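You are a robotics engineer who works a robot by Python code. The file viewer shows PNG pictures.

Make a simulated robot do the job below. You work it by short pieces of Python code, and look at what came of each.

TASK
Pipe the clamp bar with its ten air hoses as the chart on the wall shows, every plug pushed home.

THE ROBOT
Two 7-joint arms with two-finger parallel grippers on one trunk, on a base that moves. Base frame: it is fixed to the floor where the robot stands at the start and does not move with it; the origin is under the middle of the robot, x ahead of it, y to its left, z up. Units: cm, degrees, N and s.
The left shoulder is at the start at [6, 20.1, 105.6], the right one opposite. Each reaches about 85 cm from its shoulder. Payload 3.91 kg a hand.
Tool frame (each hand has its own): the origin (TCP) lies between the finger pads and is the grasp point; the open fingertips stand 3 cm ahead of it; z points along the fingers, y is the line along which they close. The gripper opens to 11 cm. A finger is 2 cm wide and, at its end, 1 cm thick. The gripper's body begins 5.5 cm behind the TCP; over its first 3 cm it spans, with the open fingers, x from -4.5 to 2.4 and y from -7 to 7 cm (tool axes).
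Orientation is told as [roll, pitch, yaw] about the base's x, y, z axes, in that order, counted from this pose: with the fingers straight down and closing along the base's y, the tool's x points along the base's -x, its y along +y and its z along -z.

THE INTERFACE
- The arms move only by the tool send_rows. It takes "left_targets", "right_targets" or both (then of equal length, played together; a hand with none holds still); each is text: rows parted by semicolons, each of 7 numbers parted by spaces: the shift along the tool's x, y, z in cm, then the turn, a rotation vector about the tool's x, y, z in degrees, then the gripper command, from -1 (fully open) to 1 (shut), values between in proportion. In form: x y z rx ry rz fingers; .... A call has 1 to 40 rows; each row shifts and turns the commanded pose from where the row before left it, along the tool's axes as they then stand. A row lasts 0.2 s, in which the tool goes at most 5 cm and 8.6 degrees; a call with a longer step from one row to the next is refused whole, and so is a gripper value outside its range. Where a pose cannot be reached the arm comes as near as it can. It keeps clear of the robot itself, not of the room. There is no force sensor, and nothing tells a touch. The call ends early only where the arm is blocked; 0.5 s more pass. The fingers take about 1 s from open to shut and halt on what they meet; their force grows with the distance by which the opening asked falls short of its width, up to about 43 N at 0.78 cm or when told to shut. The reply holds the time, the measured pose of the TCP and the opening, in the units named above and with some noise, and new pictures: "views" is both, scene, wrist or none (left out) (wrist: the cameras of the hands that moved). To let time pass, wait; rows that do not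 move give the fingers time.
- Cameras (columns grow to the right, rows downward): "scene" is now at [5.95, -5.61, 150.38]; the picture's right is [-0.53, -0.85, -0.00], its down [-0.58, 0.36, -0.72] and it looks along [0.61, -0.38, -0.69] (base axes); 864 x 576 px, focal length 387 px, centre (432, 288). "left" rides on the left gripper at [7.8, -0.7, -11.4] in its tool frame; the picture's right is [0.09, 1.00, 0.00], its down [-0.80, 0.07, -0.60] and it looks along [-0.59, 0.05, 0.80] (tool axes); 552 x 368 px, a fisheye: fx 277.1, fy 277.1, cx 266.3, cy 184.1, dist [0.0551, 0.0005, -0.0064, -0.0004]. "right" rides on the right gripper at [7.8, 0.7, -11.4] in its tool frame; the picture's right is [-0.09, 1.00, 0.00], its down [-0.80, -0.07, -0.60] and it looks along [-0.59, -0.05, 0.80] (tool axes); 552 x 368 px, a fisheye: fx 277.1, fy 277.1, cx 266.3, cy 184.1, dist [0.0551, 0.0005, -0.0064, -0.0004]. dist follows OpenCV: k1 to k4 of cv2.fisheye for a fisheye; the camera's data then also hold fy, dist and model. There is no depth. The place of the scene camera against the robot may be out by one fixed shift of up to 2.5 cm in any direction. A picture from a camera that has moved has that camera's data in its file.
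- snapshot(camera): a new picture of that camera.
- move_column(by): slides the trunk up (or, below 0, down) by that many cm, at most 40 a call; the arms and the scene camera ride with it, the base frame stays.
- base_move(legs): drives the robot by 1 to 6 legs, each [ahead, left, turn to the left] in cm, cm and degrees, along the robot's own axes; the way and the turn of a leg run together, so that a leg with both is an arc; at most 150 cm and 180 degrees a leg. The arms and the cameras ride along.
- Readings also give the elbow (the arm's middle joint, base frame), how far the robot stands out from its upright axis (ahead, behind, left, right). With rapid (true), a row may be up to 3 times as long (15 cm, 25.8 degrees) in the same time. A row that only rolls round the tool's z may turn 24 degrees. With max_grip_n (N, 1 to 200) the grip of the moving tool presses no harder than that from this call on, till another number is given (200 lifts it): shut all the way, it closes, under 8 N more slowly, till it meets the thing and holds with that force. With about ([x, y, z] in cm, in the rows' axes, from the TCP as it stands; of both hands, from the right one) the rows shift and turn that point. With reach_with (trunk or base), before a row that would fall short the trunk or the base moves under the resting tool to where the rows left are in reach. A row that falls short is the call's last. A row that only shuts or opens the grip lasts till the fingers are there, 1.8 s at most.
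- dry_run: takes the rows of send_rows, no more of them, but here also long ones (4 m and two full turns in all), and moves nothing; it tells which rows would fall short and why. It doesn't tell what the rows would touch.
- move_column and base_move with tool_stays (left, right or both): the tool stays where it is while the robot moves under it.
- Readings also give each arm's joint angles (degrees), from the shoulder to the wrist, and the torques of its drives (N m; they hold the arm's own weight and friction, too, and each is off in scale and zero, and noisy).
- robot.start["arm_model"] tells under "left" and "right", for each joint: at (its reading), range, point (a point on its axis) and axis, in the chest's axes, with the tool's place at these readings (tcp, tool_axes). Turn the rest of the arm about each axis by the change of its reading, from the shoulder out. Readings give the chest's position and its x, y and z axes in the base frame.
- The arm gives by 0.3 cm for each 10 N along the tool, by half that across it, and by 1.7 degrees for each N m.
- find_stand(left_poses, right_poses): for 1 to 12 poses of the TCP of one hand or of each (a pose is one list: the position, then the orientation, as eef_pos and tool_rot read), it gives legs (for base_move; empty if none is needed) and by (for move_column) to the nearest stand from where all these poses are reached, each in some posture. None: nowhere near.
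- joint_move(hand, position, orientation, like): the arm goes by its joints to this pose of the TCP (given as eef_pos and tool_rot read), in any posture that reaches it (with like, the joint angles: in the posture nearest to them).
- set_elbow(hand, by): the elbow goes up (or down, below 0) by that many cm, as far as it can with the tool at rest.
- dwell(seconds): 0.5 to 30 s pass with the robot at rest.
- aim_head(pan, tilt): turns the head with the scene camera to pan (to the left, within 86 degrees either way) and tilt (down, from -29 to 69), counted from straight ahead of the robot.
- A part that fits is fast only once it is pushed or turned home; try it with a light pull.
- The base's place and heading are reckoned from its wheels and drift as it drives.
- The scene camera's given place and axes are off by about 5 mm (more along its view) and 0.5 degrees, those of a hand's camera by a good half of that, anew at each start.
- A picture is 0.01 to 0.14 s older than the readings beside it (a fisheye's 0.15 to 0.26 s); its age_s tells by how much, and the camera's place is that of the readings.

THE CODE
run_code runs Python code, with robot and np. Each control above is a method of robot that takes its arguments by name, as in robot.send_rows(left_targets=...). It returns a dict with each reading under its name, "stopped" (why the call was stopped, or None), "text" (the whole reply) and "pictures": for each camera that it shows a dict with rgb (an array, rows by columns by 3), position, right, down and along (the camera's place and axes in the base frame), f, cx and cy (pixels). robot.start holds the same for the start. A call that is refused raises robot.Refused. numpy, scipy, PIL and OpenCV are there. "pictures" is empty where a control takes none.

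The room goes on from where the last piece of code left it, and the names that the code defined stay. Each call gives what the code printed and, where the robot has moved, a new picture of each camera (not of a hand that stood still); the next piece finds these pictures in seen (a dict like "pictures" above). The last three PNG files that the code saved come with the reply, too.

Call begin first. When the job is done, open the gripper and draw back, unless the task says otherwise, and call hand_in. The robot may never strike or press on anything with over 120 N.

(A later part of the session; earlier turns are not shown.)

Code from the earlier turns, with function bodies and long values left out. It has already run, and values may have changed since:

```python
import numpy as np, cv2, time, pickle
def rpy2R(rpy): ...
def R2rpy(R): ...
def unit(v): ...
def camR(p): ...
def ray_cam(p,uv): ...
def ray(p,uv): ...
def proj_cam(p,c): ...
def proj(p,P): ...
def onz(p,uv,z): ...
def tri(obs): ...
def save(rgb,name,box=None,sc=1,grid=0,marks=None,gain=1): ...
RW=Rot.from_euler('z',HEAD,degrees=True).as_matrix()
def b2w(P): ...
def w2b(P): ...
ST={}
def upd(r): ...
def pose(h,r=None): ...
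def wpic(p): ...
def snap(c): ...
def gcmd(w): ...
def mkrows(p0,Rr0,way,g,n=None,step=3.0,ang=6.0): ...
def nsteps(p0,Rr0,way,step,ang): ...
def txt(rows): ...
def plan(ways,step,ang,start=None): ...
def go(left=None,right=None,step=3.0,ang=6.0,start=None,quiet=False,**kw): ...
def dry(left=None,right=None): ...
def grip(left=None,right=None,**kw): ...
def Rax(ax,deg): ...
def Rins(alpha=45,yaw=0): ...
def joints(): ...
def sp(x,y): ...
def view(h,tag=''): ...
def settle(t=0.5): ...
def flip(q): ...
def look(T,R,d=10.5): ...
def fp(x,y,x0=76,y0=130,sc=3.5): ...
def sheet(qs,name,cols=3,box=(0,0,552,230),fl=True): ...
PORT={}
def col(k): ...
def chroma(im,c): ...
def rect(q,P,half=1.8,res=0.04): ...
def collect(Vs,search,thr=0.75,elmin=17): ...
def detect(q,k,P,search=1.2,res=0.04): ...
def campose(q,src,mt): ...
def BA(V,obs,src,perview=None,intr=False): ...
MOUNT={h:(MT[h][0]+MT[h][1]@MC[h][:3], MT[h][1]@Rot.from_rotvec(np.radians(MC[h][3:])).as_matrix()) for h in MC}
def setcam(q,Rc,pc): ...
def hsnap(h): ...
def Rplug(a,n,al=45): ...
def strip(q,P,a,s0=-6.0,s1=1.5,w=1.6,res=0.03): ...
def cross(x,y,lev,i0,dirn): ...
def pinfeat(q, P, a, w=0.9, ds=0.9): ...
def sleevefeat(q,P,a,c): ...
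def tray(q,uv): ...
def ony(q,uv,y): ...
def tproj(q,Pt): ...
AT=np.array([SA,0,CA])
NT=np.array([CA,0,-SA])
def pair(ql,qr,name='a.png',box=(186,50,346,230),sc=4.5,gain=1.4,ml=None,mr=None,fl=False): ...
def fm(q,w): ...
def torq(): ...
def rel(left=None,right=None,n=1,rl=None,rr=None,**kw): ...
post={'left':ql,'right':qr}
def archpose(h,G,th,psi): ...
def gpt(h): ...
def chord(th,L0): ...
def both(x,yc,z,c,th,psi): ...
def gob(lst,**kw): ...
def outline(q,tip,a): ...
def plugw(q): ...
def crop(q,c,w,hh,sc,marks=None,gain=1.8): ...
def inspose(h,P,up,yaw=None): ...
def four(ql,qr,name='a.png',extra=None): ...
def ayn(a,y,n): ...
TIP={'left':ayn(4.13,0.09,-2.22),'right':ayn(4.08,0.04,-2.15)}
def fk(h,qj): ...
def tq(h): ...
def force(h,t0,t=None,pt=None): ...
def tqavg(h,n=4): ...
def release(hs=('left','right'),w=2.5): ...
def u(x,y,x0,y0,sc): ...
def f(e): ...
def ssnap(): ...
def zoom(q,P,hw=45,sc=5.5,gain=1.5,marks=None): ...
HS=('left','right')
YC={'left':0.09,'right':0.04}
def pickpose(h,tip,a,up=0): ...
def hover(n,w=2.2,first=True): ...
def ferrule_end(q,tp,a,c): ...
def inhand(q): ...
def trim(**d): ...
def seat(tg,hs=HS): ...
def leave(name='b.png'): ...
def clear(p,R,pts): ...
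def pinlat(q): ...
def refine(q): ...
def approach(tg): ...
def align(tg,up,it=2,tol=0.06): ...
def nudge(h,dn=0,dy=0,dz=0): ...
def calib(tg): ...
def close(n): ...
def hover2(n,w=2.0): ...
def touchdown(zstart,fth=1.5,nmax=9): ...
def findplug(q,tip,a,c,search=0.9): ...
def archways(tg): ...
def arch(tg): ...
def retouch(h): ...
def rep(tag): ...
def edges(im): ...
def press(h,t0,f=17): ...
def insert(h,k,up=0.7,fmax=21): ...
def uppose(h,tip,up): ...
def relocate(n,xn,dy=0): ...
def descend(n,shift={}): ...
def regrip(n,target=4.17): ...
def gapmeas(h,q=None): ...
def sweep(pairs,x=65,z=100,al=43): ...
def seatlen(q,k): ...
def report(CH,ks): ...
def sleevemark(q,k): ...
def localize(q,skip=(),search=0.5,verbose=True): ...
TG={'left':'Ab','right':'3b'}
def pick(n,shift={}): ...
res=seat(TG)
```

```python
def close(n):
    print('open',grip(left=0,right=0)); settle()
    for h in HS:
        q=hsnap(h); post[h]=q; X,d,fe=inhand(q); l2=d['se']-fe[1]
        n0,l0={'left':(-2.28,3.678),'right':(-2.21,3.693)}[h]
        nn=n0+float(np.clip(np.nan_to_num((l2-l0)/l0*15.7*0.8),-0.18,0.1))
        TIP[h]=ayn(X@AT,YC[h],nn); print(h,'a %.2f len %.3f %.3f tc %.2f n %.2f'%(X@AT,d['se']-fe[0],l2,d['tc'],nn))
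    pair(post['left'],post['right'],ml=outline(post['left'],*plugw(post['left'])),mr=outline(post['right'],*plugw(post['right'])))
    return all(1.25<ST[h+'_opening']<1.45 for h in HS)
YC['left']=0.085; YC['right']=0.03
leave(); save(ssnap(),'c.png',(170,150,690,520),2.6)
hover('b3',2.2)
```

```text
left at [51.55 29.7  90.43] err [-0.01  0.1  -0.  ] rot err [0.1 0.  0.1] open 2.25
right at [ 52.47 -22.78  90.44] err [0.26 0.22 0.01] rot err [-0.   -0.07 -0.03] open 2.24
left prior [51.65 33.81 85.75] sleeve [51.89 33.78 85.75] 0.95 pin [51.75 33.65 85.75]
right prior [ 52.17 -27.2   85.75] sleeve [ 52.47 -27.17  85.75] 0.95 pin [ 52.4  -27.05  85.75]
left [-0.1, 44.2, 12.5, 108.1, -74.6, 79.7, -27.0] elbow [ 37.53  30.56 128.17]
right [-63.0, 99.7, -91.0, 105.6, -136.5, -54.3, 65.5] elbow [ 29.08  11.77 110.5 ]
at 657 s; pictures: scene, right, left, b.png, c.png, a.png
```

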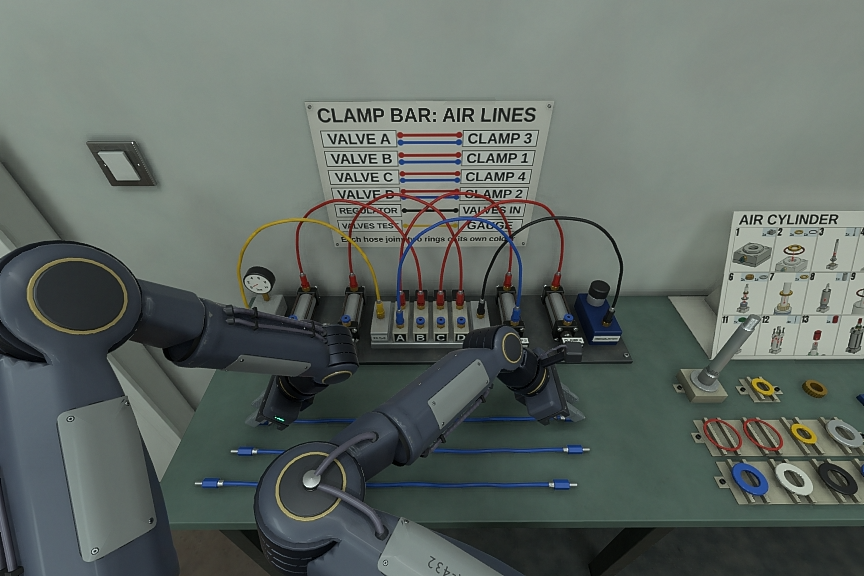

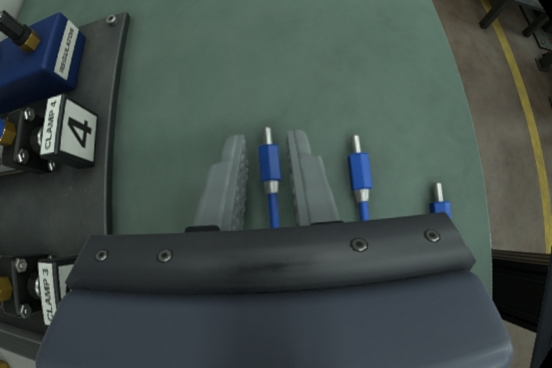

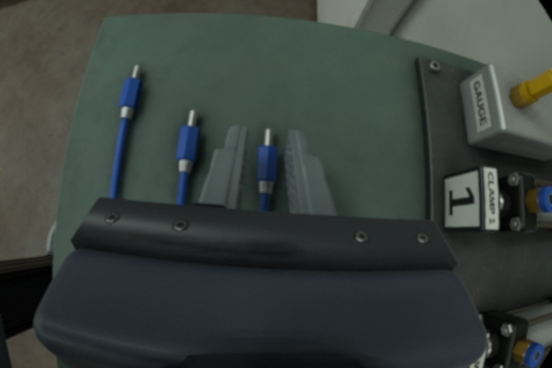

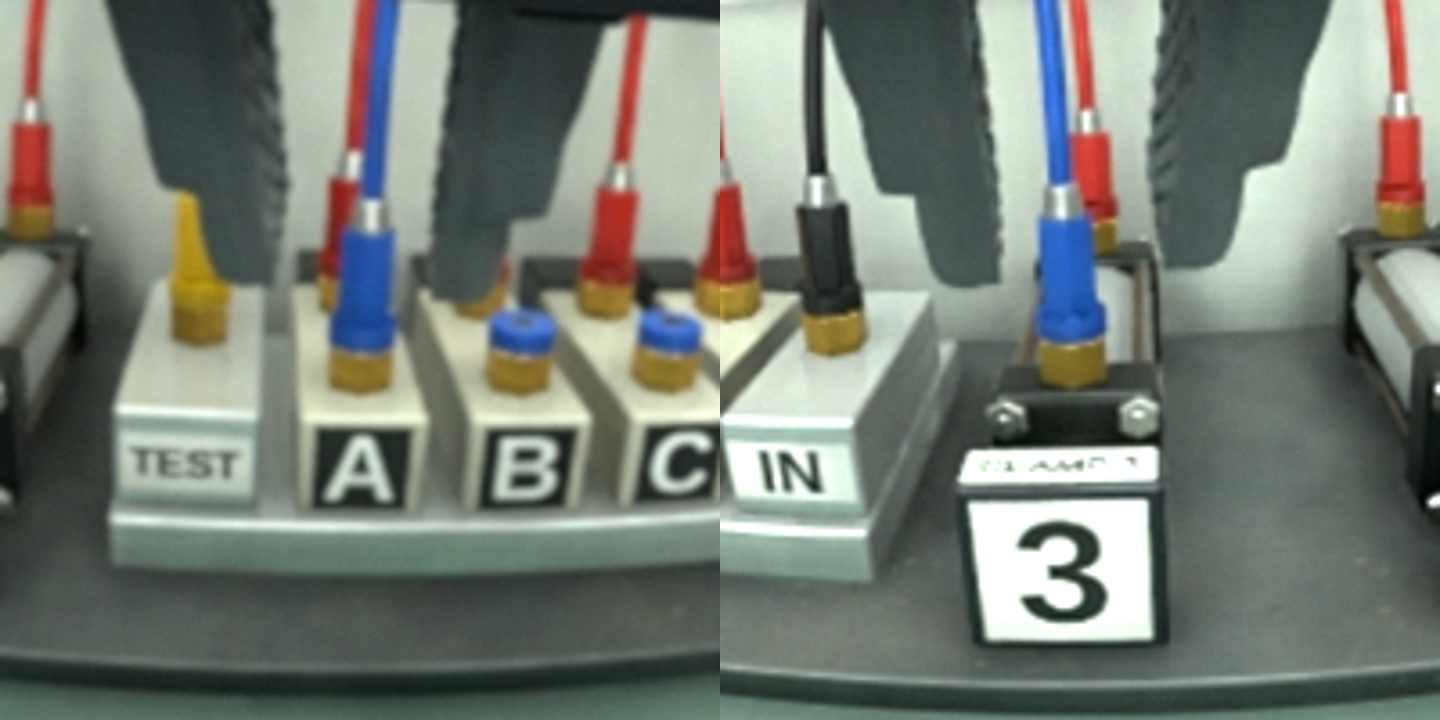

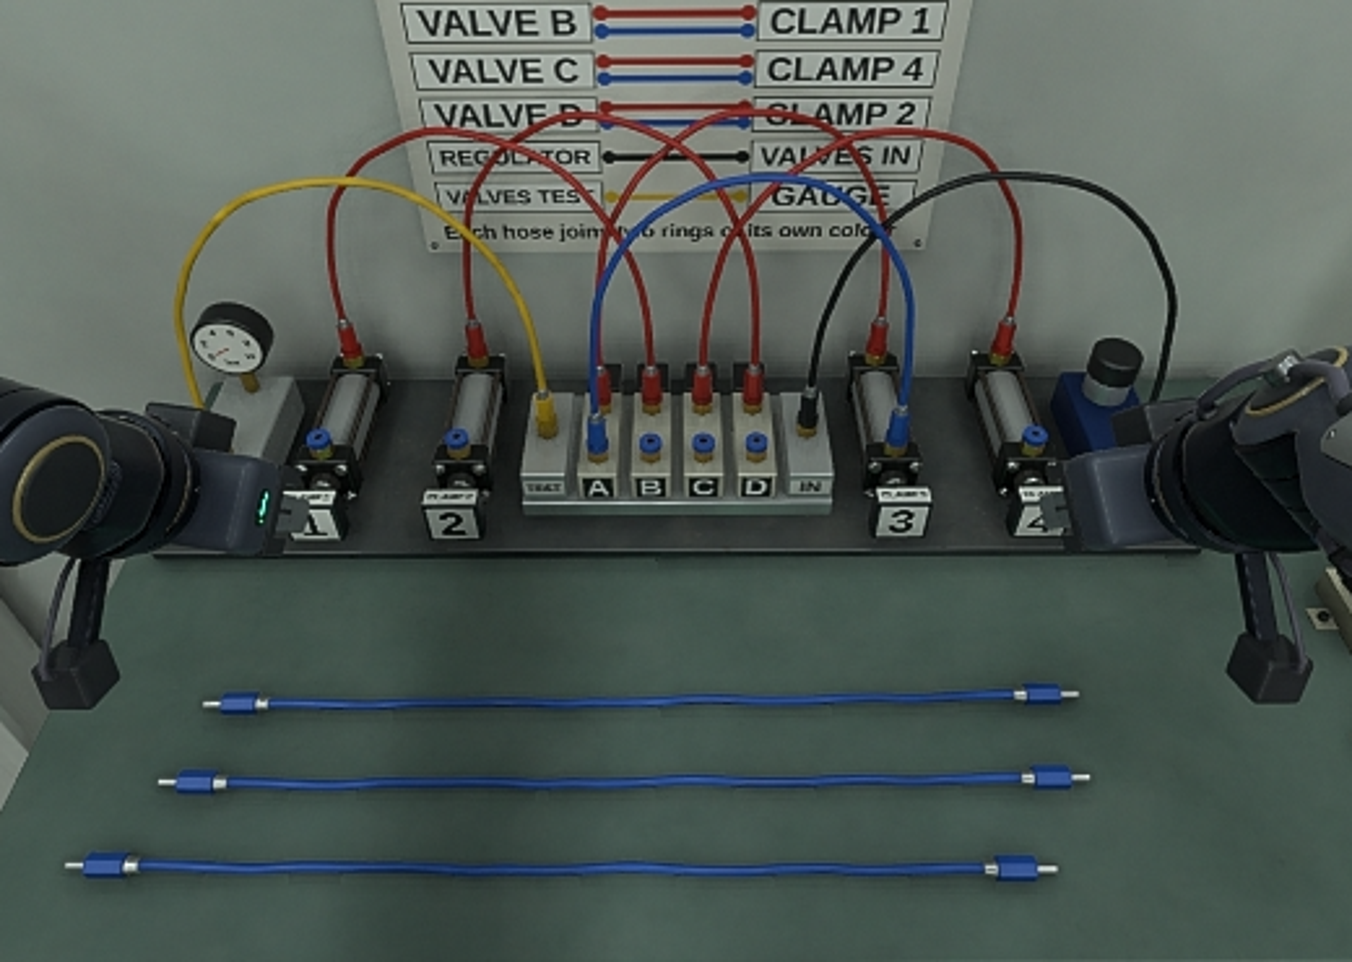

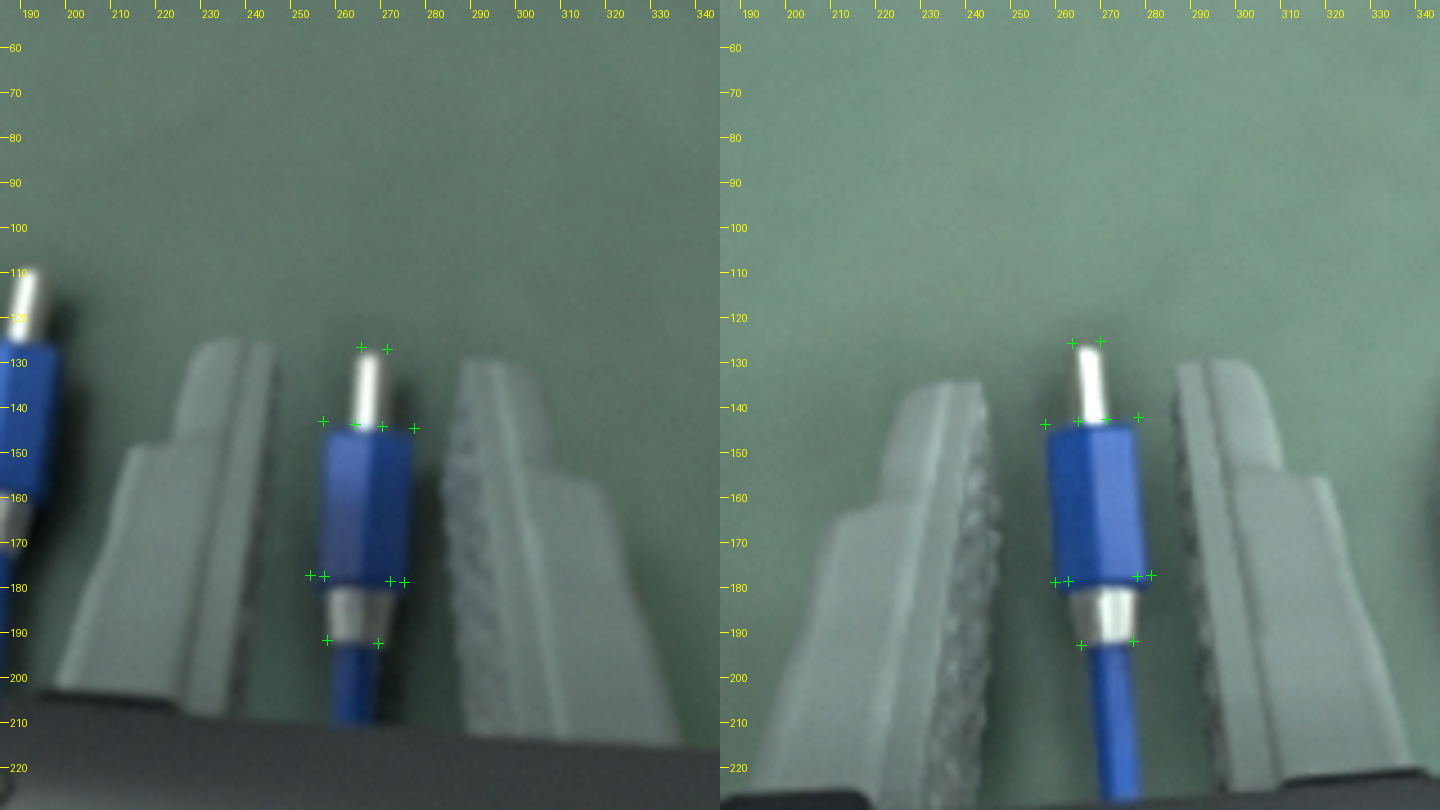

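```python
pl,Rl=pose('left'); pr,Rr_=pose('right')
go(left=[(pl+[0,0,6],Rl),(np.array([48,40,106]),Rl)],step=2)
print(dry(right=[(pr+[0,0,6],Rr_),(np.array([46,-28,108]),Rr_)]))
go(right=[(pr+[0,0,6],Rr_),(np.array([46,-28,108]),Rr_)],step=2); joints()
CHEST=b2w(ST['chest position']); print(CHEST)
qa=np.array(ST['right_joint angles']); qb=np.array([11.7,-2.0,9.1,116.7,-25.9,41.0,9.4])
for f in np.linspace(0,1,9):
    pts,axs,tcp,Rt=fk('right',qa+(qb-qa)*f); print(round(f,2),'elbow',pts[3]+CHEST,'wrist',pts[5]+CHEST,'tcp',tcp+CHEST,'cam',tcp+CHEST+Rt@MOUNT['right'][0])
```

```text
left at [ 47.92  39.92 106.18] err [-0.08 -0.08  0.18] rot err [0. 0. 0.] open 2.25
every row is in reach
right at [ 45.75 -28.07 108.04] err [-0.25 -0.07  0.04] rot err [ 0.1  -0.07 -0.03] open 2.24
left [7.5, 14.7, 13.5, 109.8, -69.0, 82.5, -55.8] elbow [ 22.29  34.69 135.81]
right [-68.6, 85.3, -116.4, 112.6, -148.3, -62.2, 44.3] elbow [ 26.19  10.63 118.91]
[  7.98   2.29 105.49]
0.0 elbow [ 26.12  10.78 118.88] wrist [ 45.41 -13.47 122.62] tcp [ 45.49 -27.95 108.1 ] cam [ 44.69 -25.76 121.27]
0.12 elbow [ 30.8    5.25 123.61] wrist [ 47.98 -19.81 116.46] tcp [ 50.45 -29.71  98.68] cam [ 48.26 -31.28 111.78]
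0.25 elbow [ 33.85  -1.61 127.5 ] wrist [ 48.54 -23.77 111.15] tcp [ 53.97 -29.44  92.21] cam [ 49.25 -33.81 103.93]
0.38 elbow [ 34.82  -9.07 130.59] wrist [ 48.29 -25.64 107.83] tcp [ 56.67 -28.95  89.42] cam [ 48.93 -34.25  98.94]
0.5 elbow [ 33.56 -16.33 132.96] wrist [ 47.92 -26.3  107.11] tcp [ 58.28 -29.22  89.66] cam [ 47.98 -33.5   97.03]
0.62 elbow [ 30.2  -22.55 134.73] wrist [ 47.45 -26.59 109.04] tcp [ 58.36 -29.93  92.01] cam [ 46.61 -32.12  97.99]
0.75 elbow [ 25.14 -27.05 136.01] wrist [ 46.41 -26.87 113.18] tcp [ 56.84 -30.13  95.83] cam [ 44.69 -30.32 101.4 ]
0.88 elbow [ 19.03 -29.31 136.88] wrist [ 44.3  -26.89 118.73] tcp [ 53.9  -28.95 100.73] cam [ 41.94 -28.08 106.62]
1.0 elbow [ 12.64 -29.07 137.37] wrist [ 40.97 -25.89 124.67] tcp [ 49.7  -25.92 106.12] cam [ 38.06 -25.13 112.65]
at 663 s; pictures: scene, right, left
```

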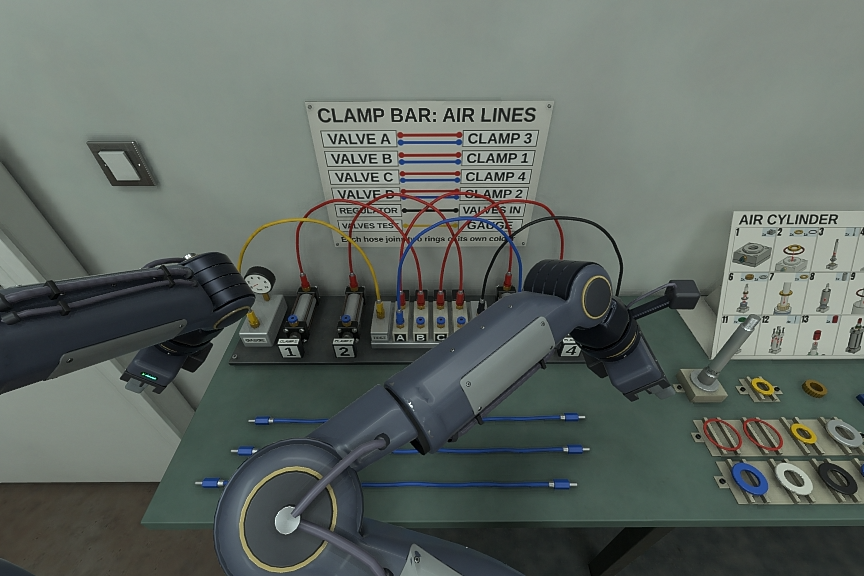

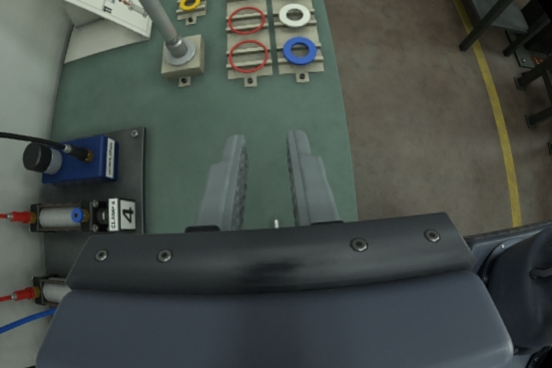

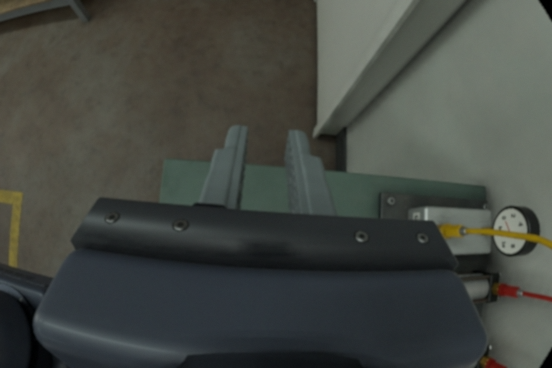

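```python
pr,Rr_=pose('right')
print(dry(right=(np.array([43,-28,124]),Rr_)))
go(right=(np.array([43,-28,124]),Rr_),step=2); joints()
def jm(h,p,R,like):
    r=upd(robot.joint_move(hand=h,position=[float(x) for x in w2b(p)],orientation=[float(x) for x in R2rpy(RW@R)],like=like)); print(r['stopped']); joints(); print(pose(h))
try: jm('right',[47,-26,122],Rins(25),[11.7,-15,9.1,105,-25.9,55,9.4])
except robot.Refused as e: print('refused',e)
```

```text
every row is in reach
right at [ 43.01 -28.01 123.96] err [ 0.01 -0.01 -0.04] rot err [-0.1   0.07  0.03] open 2.24
left [7.5, 14.7, 13.5, 109.8, -69.0, 82.5, -55.8] elbow [ 22.29  34.69 135.81]
right [-71.2, 73.5, -133.7, 94.8, -161.1, -79.7, 37.2] elbow [ 24.09   7.55 125.19]
None
left [7.4, 14.8, 13.5, 109.7, -69.0, 82.5, -55.9] elbow [ 22.29  34.69 135.81]
right [12.1, -11.7, 17.7, 96.4, -18.2, 71.1, 3.7] elbow [  7.12 -27.98 137.06]
(array([ 47.07, -25.97, 122.  ]), array([[-0.91, -0.  ,  0.42],
       [-0.  ,  1.  ,  0.  ],
       [-0.42,  0.  , -0.91]]))
at 673 s; pictures: scene, right
```

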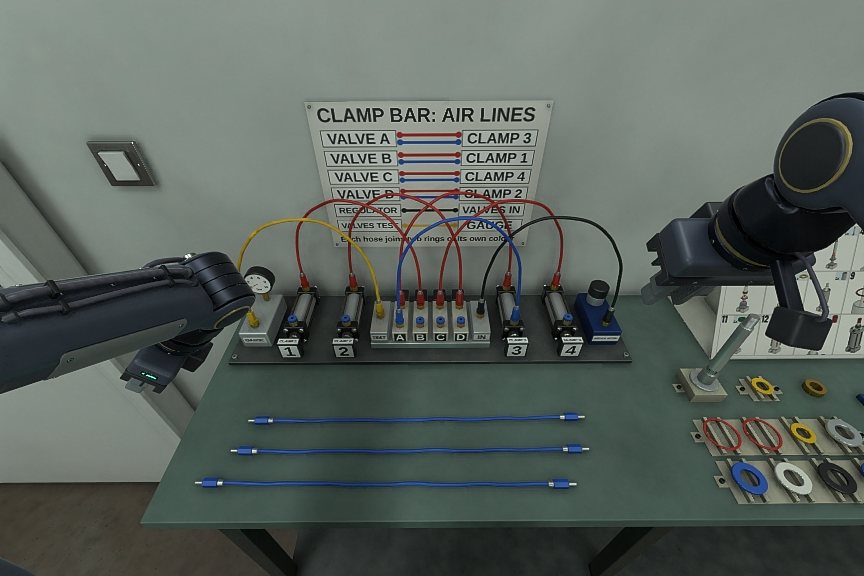

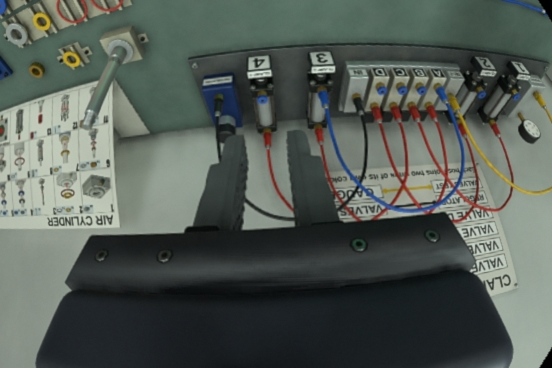

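```python
def archways(tg):
    gl,gr=gpt('left'),gpt('right'); LH=gl[1]-gr[1]; yc=(gl[1]+gr[1])/2; x=(gl[0]+gr[0])/2
    yt=(PORT[tg['left']][1]+PORT[tg['right']][1])/2; ct=PORT[tg['left']][1]-PORT[tg['right']][1]
    first=(archpose('left',gl+[0,-0.2,3],0,0),archpose('right',gr+[0,0.2,3],0,0))
    L=lambda f,a,b:a+(b-a)*f
    lst=[first,both(x,yc,95,LH-1.0,10,0),both(L(.15,x,58),L(.05,yc,yt),99,chord(25,LH)-0.8,25,10),both(L(.45,x,58),L(.2,yc,yt),103,chord(45,LH)-1,45,25),
         both(L(.85,x,58),L(.55,yc,yt),106,chord(68,LH)-2,68,48)]
    def at(h,x,c,up,y):
        s=1 if h=='left' else -1
        return inspose(h,[x,y+s*c/2,92.2],up)
    return {h:[l[i] for l in lst]+[at(h,61,max(30,ct),10,L(.9,yc,yt)),at(h,64,ct,6,yt)] for i,h in enumerate(HS)}
go(right=([50,-26,106],Rins(25)),quiet=True)
hover('b3',2.2)
TG={'left':'2b','right':'Db'}; YAW={'left':-8,'right':8}
if ST['right_joint angles'][5]>20 and pick('b3'): arch(TG)
```

```text
left at [51.65 29.6  90.47] err [ 0.09 -0.01  0.04] rot err [0.1  0.07 0.17] open 2.25
right at [ 52.2  -23.09  90.48] err [-0.01 -0.09  0.05] rot err [-0.3   0.21 -0.01] open 2.24
left prior [51.65 33.81 85.75] sleeve [51.83 33.96 85.75] 0.96 pin [51.69 33.84 85.75]
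right prior [ 52.17 -27.2   85.75] sleeve [ 52.23 -27.26  85.75] 0.96 pin [ 52.18 -27.16  85.75]
left [0.0, 44.6, 13.1, 107.7, -74.6, 80.2, -26.9] elbow [ 37.72  30.85 128.07]
right [-0.4, 46.9, 16.1, 105.7, -74.2, 83.5, -25.7] elbow [ 38.33 -25.66 127.39]
left corr [ 0.01 -0.09  0.  ] 0.97
right corr [-0.03  0.04  0.  ] 0.98
left touch 4.8 z 87.78
right touch 5.0 z 87.86
{'left': np.float64(87.82), 'right': np.float64(87.9)}
open (1.34, 1.32)
left a 4.25 len 4.504 3.668 tc 0.09 n -2.32
right a 4.20 len 4.455 3.667 tc -0.08 n -2.30
left at [ 61.55  18.78 102.39] err [-0.15  0.16 -0.06] rot err [-0.11 -0.29 -0.17] open 1.34
right at [ 61.78  -5.71 102.35] err [ 0.05  0.06 -0.05] rot err [-0.28 -0.04  0.02] open 1.32
left [-4.6, 19.3, 5.3, 115.1, -85.6, 16.4, 71.2] elbow [ 24.74  32.41 135.53]
right [-11.2, 26.9, 13.3, 111.5, -89.8, 29.0, 83.1] elbow [ 28.85 -25.43 135.  ]
open 1.34 1.32
at 697 s; pictures: scene, right, left, a.png
```

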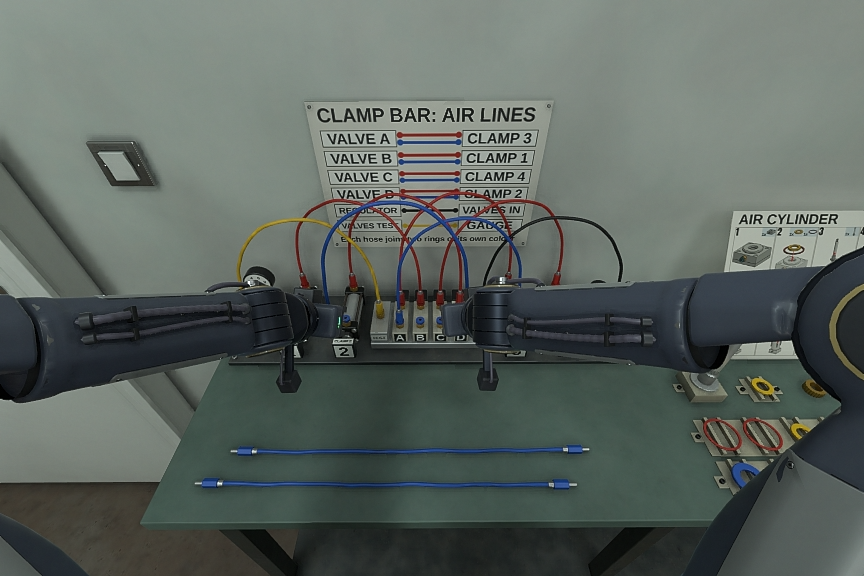

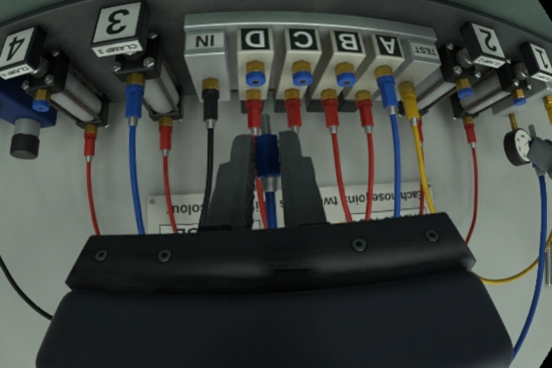

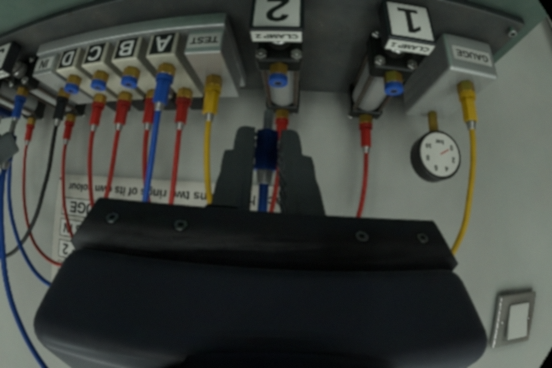

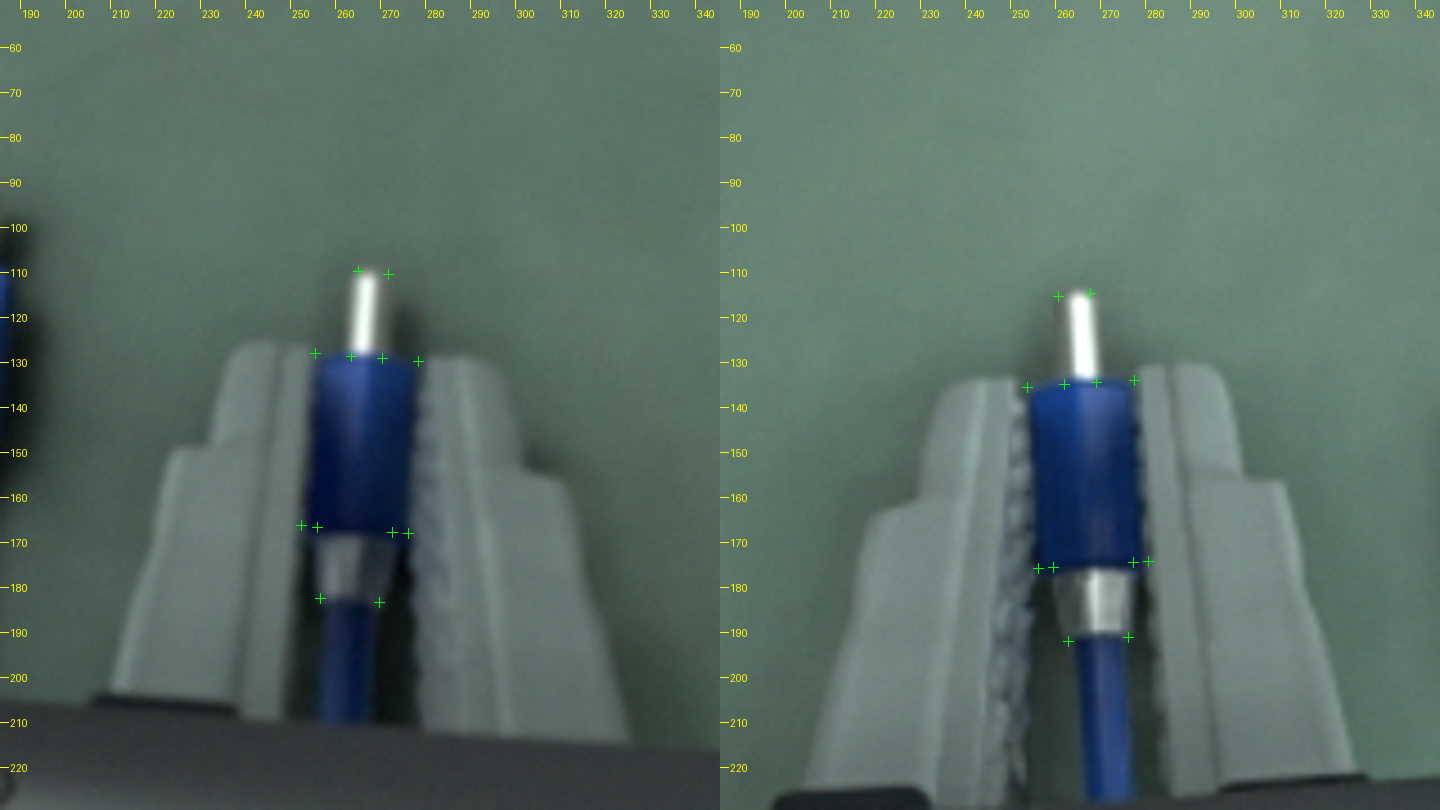

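```python
TIP['left']=ayn(4.25,0.085,-2.26); TIP['right']=ayn(4.2,0.03,-2.27)
Q=approach(TG)
```

```text
left loc [-0.01 -0.05 -0.02 -0.02  0.02  0.02] {'1b': 0.0, '2b': 0.1} {'Ar': 0.0, 'T': 0.01, 'Ab': -0.04, 'Cr': 0.0}
left pin lateral 0.030 score 15.4
right loc [-0.04  0.07  0.01  0.02  0.01 -0.01] {'Db': 0.0, 'Cb': 0.0, 'Bb': 0.0} {'3r': 0.0, 'T': 0.0, 'Br': 0.03, 'Cr': 0.03, '3b': 0.0}
right pin lateral -0.030 score 26.7
left loc [-0.   -0.11 -0.15 -0.03  0.05  0.06] {'1b': 0.0, '2b': 0.1} {'Ar': -0.01, 'T': 0.0, 'Ab': -0.07, 'Cr': 0.0}
right loc [-0.    0.08 -0.03 -0.02  0.01 -0.02] {'Db': 0.2, 'Cb': 0.1, 'Bb': 0.0} {'3r': 0.01, 'Ar': -0.03, 'Br': 0.03, 'Cr': 0.03, '3b': 0.01}
left tip off [ 0.03 -0.06 -0.02] axis [-0.08 -0.24]
right tip off [ 0.01  0.02 -0.02] axis [-0.04  0.19]
left tip off [ 0.04 -0.04  0.  ] axis [-0.08 -0.23]
right tip off [ 0.01  0.03 -0.  ] axis [-0.04  0.18]
{'left': (np.float64(-0.0400000000000007), 15.852831304073334), 'right': (np.float64(-6.661338147750939e-16), 23.709560930728912)}
left [-3.9, 34.4, 2.0, 102.3, -96.2, 13.5, 80.0] elbow [ 32.83  30.76 132.06]
right [-8.9, 39.6, 9.9, 100.7, -98.2, 24.7, 87.1] elbow [ 35.09 -23.86 131.21]
at 702 s; pictures: scene, right, left, a.png
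```

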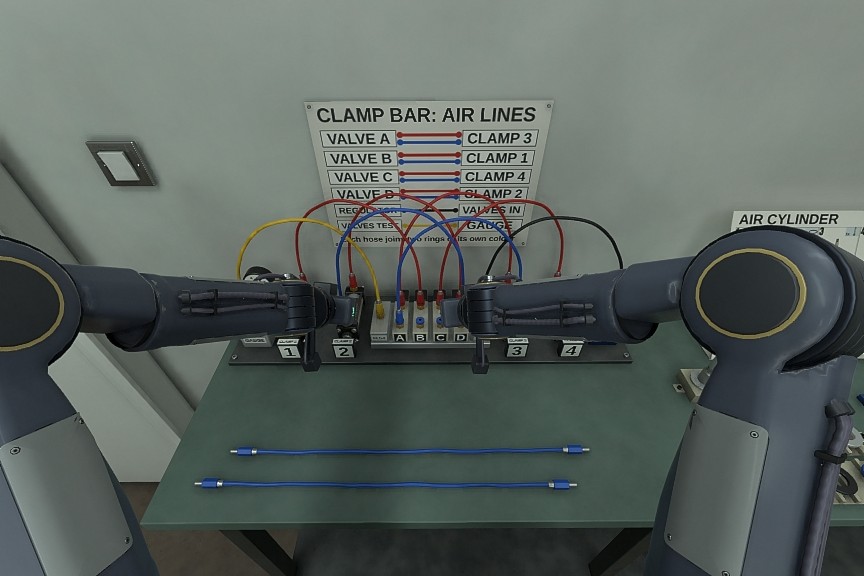

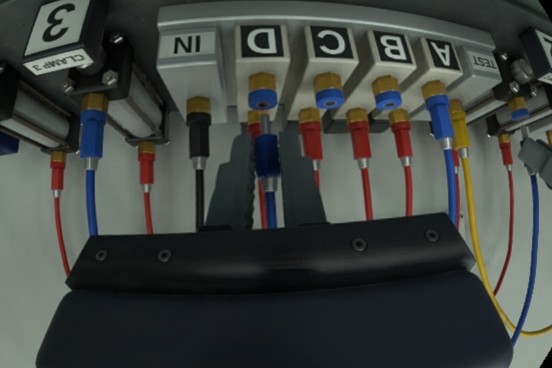

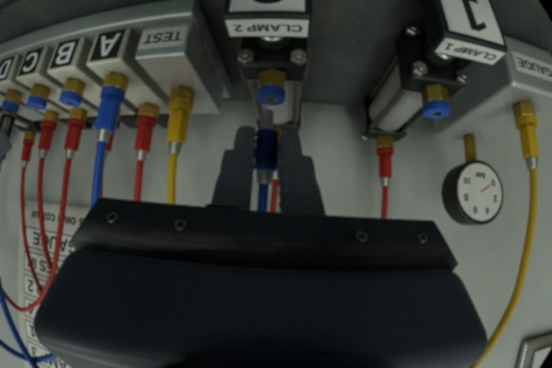

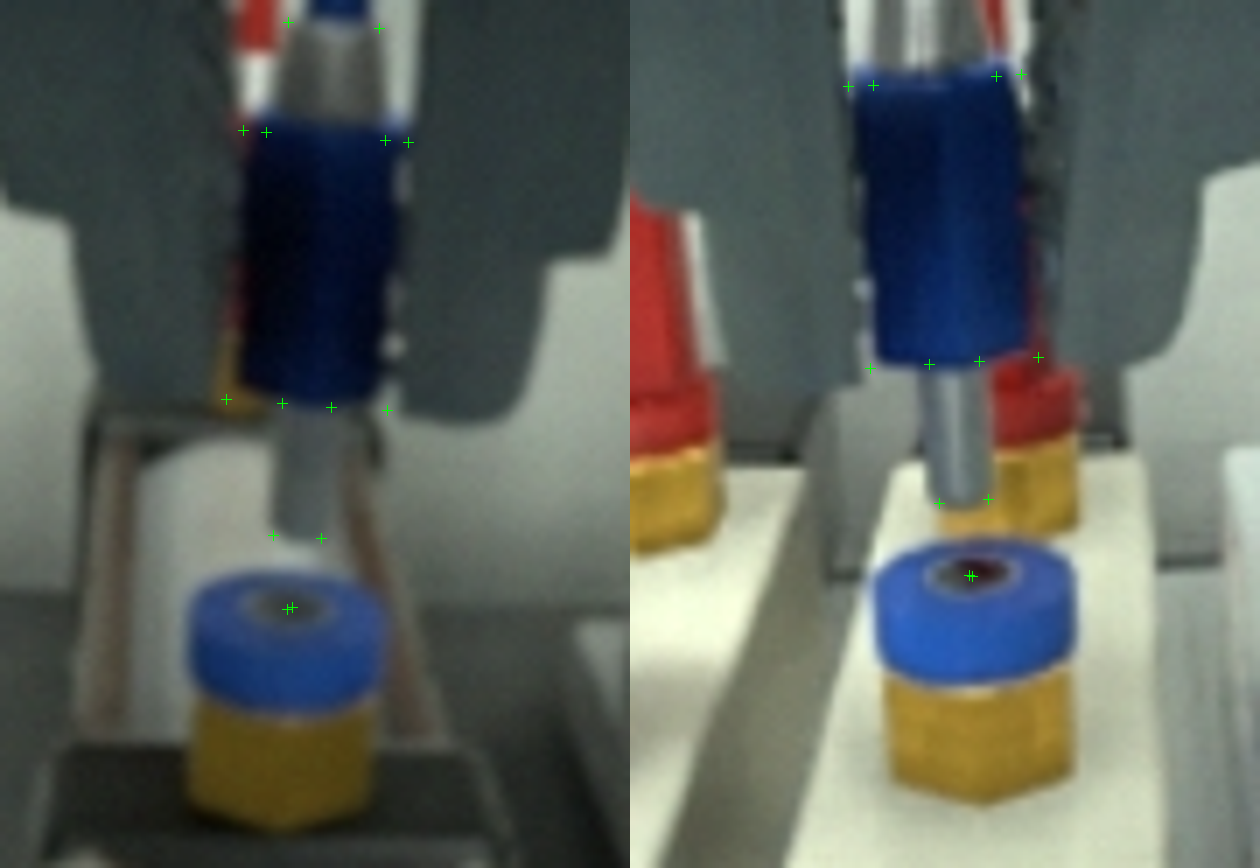

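```python
trim(left=0.07)
res=seat(TG)
if all(res.values()): calib(TG)
joints()
```

```text
left final push 15 N len 3.288 -> rest 4.0 N len 3.304
left 2b push 23 N depth 1.59 len 3.303; pull -3.1 N len 3.313 lat [ 1.94 -0.53] OK
0.5:0.58/-1 0.8:0.82/0 1.0:1.03/-0 1.2:1.19/2 1.5:1.53/2 1.8:1.61/4 2.0:1.70/7 2.2:1.81/9 2.5:2.10/7 2.8:2.31/10 3.0:2.32/14 3.2:2.33/18 3.5:2.35/21 3.8:2.29/23 2.5:2.28/4 2.4:2.27/2 2.2:2.26/-2 2.1:2.26/-4
right final push 15 N len 3.275 -> rest 1.8 N len 3.277
right Db push 24 N depth 1.68 len 3.273; pull -6.0 N len 3.304 lat [-1.89 -1.79] OK
0.5:0.53/1 0.8:0.82/0 1.0:1.07/1 1.2:1.22/3 1.5:1.46/3 1.8:1.64/5 2.0:1.75/7 2.2:1.85/10 2.5:2.07/10 2.8:2.33/12 3.0:2.35/16 3.2:2.36/19 3.5:2.38/25 2.2:2.33/0 2.1:2.32/-2 1.9:2.31/-5
left loc [ 0.04 -0.02  0.   -0.   -0.   -0.  ] {} {'Ar': -0.0, 'T': 0.04, 'Ab': -0.04, 'Cr': 0.0}
left port in tool a,y,n [ 2.8   0.08 -2.14] model tip [ 4.25  0.11 -2.26]
right loc [ 0.01 -0.04 -0.   -0.   -0.   -0.02] {} {'Ar': -0.02, 'Db': -0.01, 'Br': 0.04, '3b': 0.0}
right port in tool a,y,n [ 2.79  0.02 -2.26] model tip [ 4.2  -0.   -2.27]
left [0.9, 37.2, 6.6, 103.0, -111.8, 15.5, 93.1] elbow [ 34.13  31.98 130.54]
right [-7.8, 42.3, 10.0, 101.4, -107.1, 25.0, 95.2] elbow [ 36.45 -23.66 130.22]
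at 728 s; pictures: scene, right, left, a.png
```

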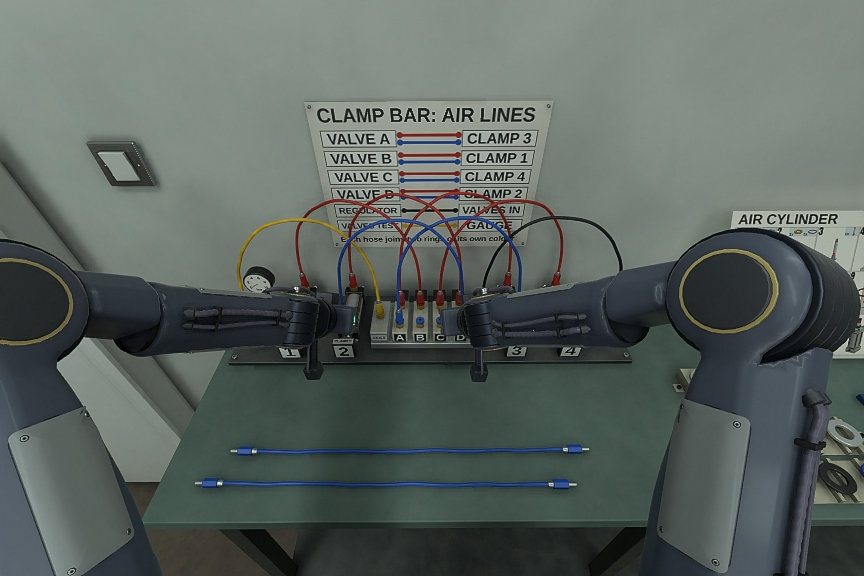

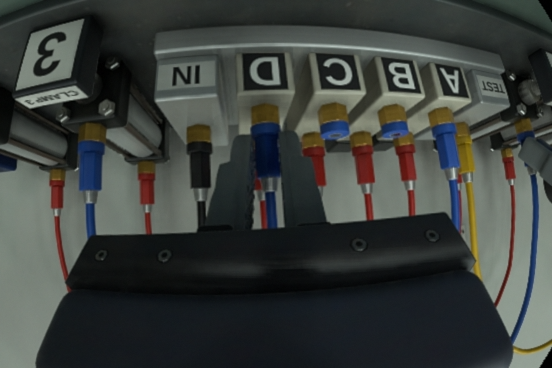

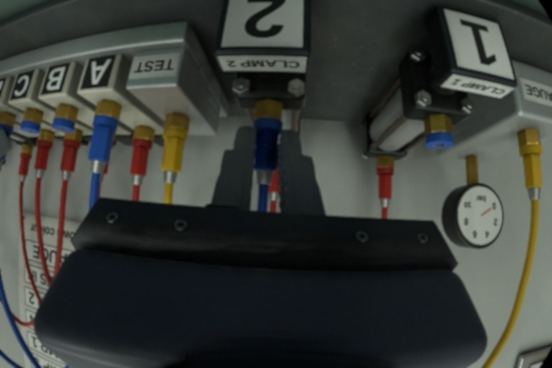

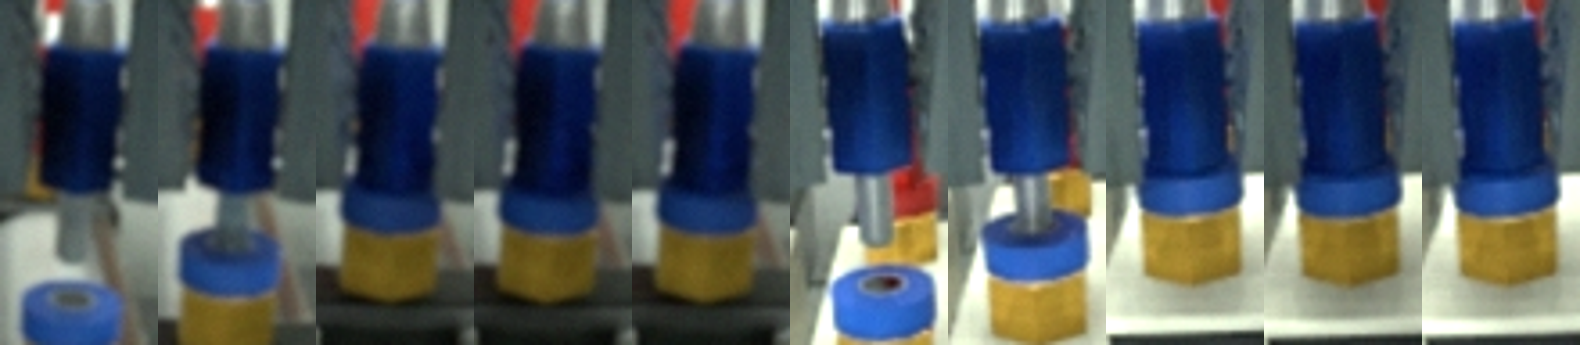

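```python
def leave(name='b.png',w=2.2):
    grip(left=w,right=w); ws={}
    for h in HS:
        p,R=pose(h); ws[h]=[(p+2.5*(R@NT)+[0,0,1.2],R),(p+7*(R@NT)+[0,0,5.0],R)]
    go(**ws,step=1.5,quiet=True); settle()
    pair(hsnap('left'),hsnap('right'),name,box=(166,10,366,210),sc=3.6,fl=True,gain=1.7)
    pl,pr=pose('left')[0],pose('right')[0]
    go(left=[([59,pl[1]+1,105],Rins(33,-10)),([53,27,106],Rins(25,-5))],right=[([59,pr[1]-1,105],Rins(33,10)),([53,-24,106],Rins(25,5))],quiet=True); joints()
    return all(ST[h+'_joint angles'][5]>15 and abs(ST[h+'_joint angles'][4])<90 for h in HS)
ok=leave(); save(ssnap(),'c.png',(170,150,690,520),2.6)
if ok: hover('b2',2.2)
```

```text
left [13.4, 4.4, 17.3, 112.1, -28.8, 42.4, 11.8] elbow [ 16.28  34.17 137.11]
right [18.6, 4.4, 20.1, 111.4, -27.4, 42.3, 8.9] elbow [ 16.23 -30.48 137.14]
left at [46.16 30.74 90.44] err [0.14 0.17 0.01] rot err [ 0.    0.07 -0.03] open 2.26
right at [ 46.34 -22.01  90.35] err [ 0.11 -0.04 -0.08] rot err [-0.2   0.21  0.29] open 2.26
left prior [46.1  34.77 85.75] sleeve [46.22 34.86 85.75] 0.95 pin [46.11 34.75 85.75]
right prior [ 46.2  -26.17  85.75] sleeve [ 46.35 -26.17  85.75] 0.96 pin [ 46.29 -26.08  85.75]
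left [2.0, 39.7, 14.4, 119.5, -76.2, 78.4, -20.3] elbow [ 35.39  32.09 129.39]
right [-1.1, 43.8, 18.9, 117.4, -72.8, 83.3, -16.8] elbow [ 37.15 -25.85 128.47]
at 741 s; pictures: scene, right, left, b.png, c.png, a.png
```

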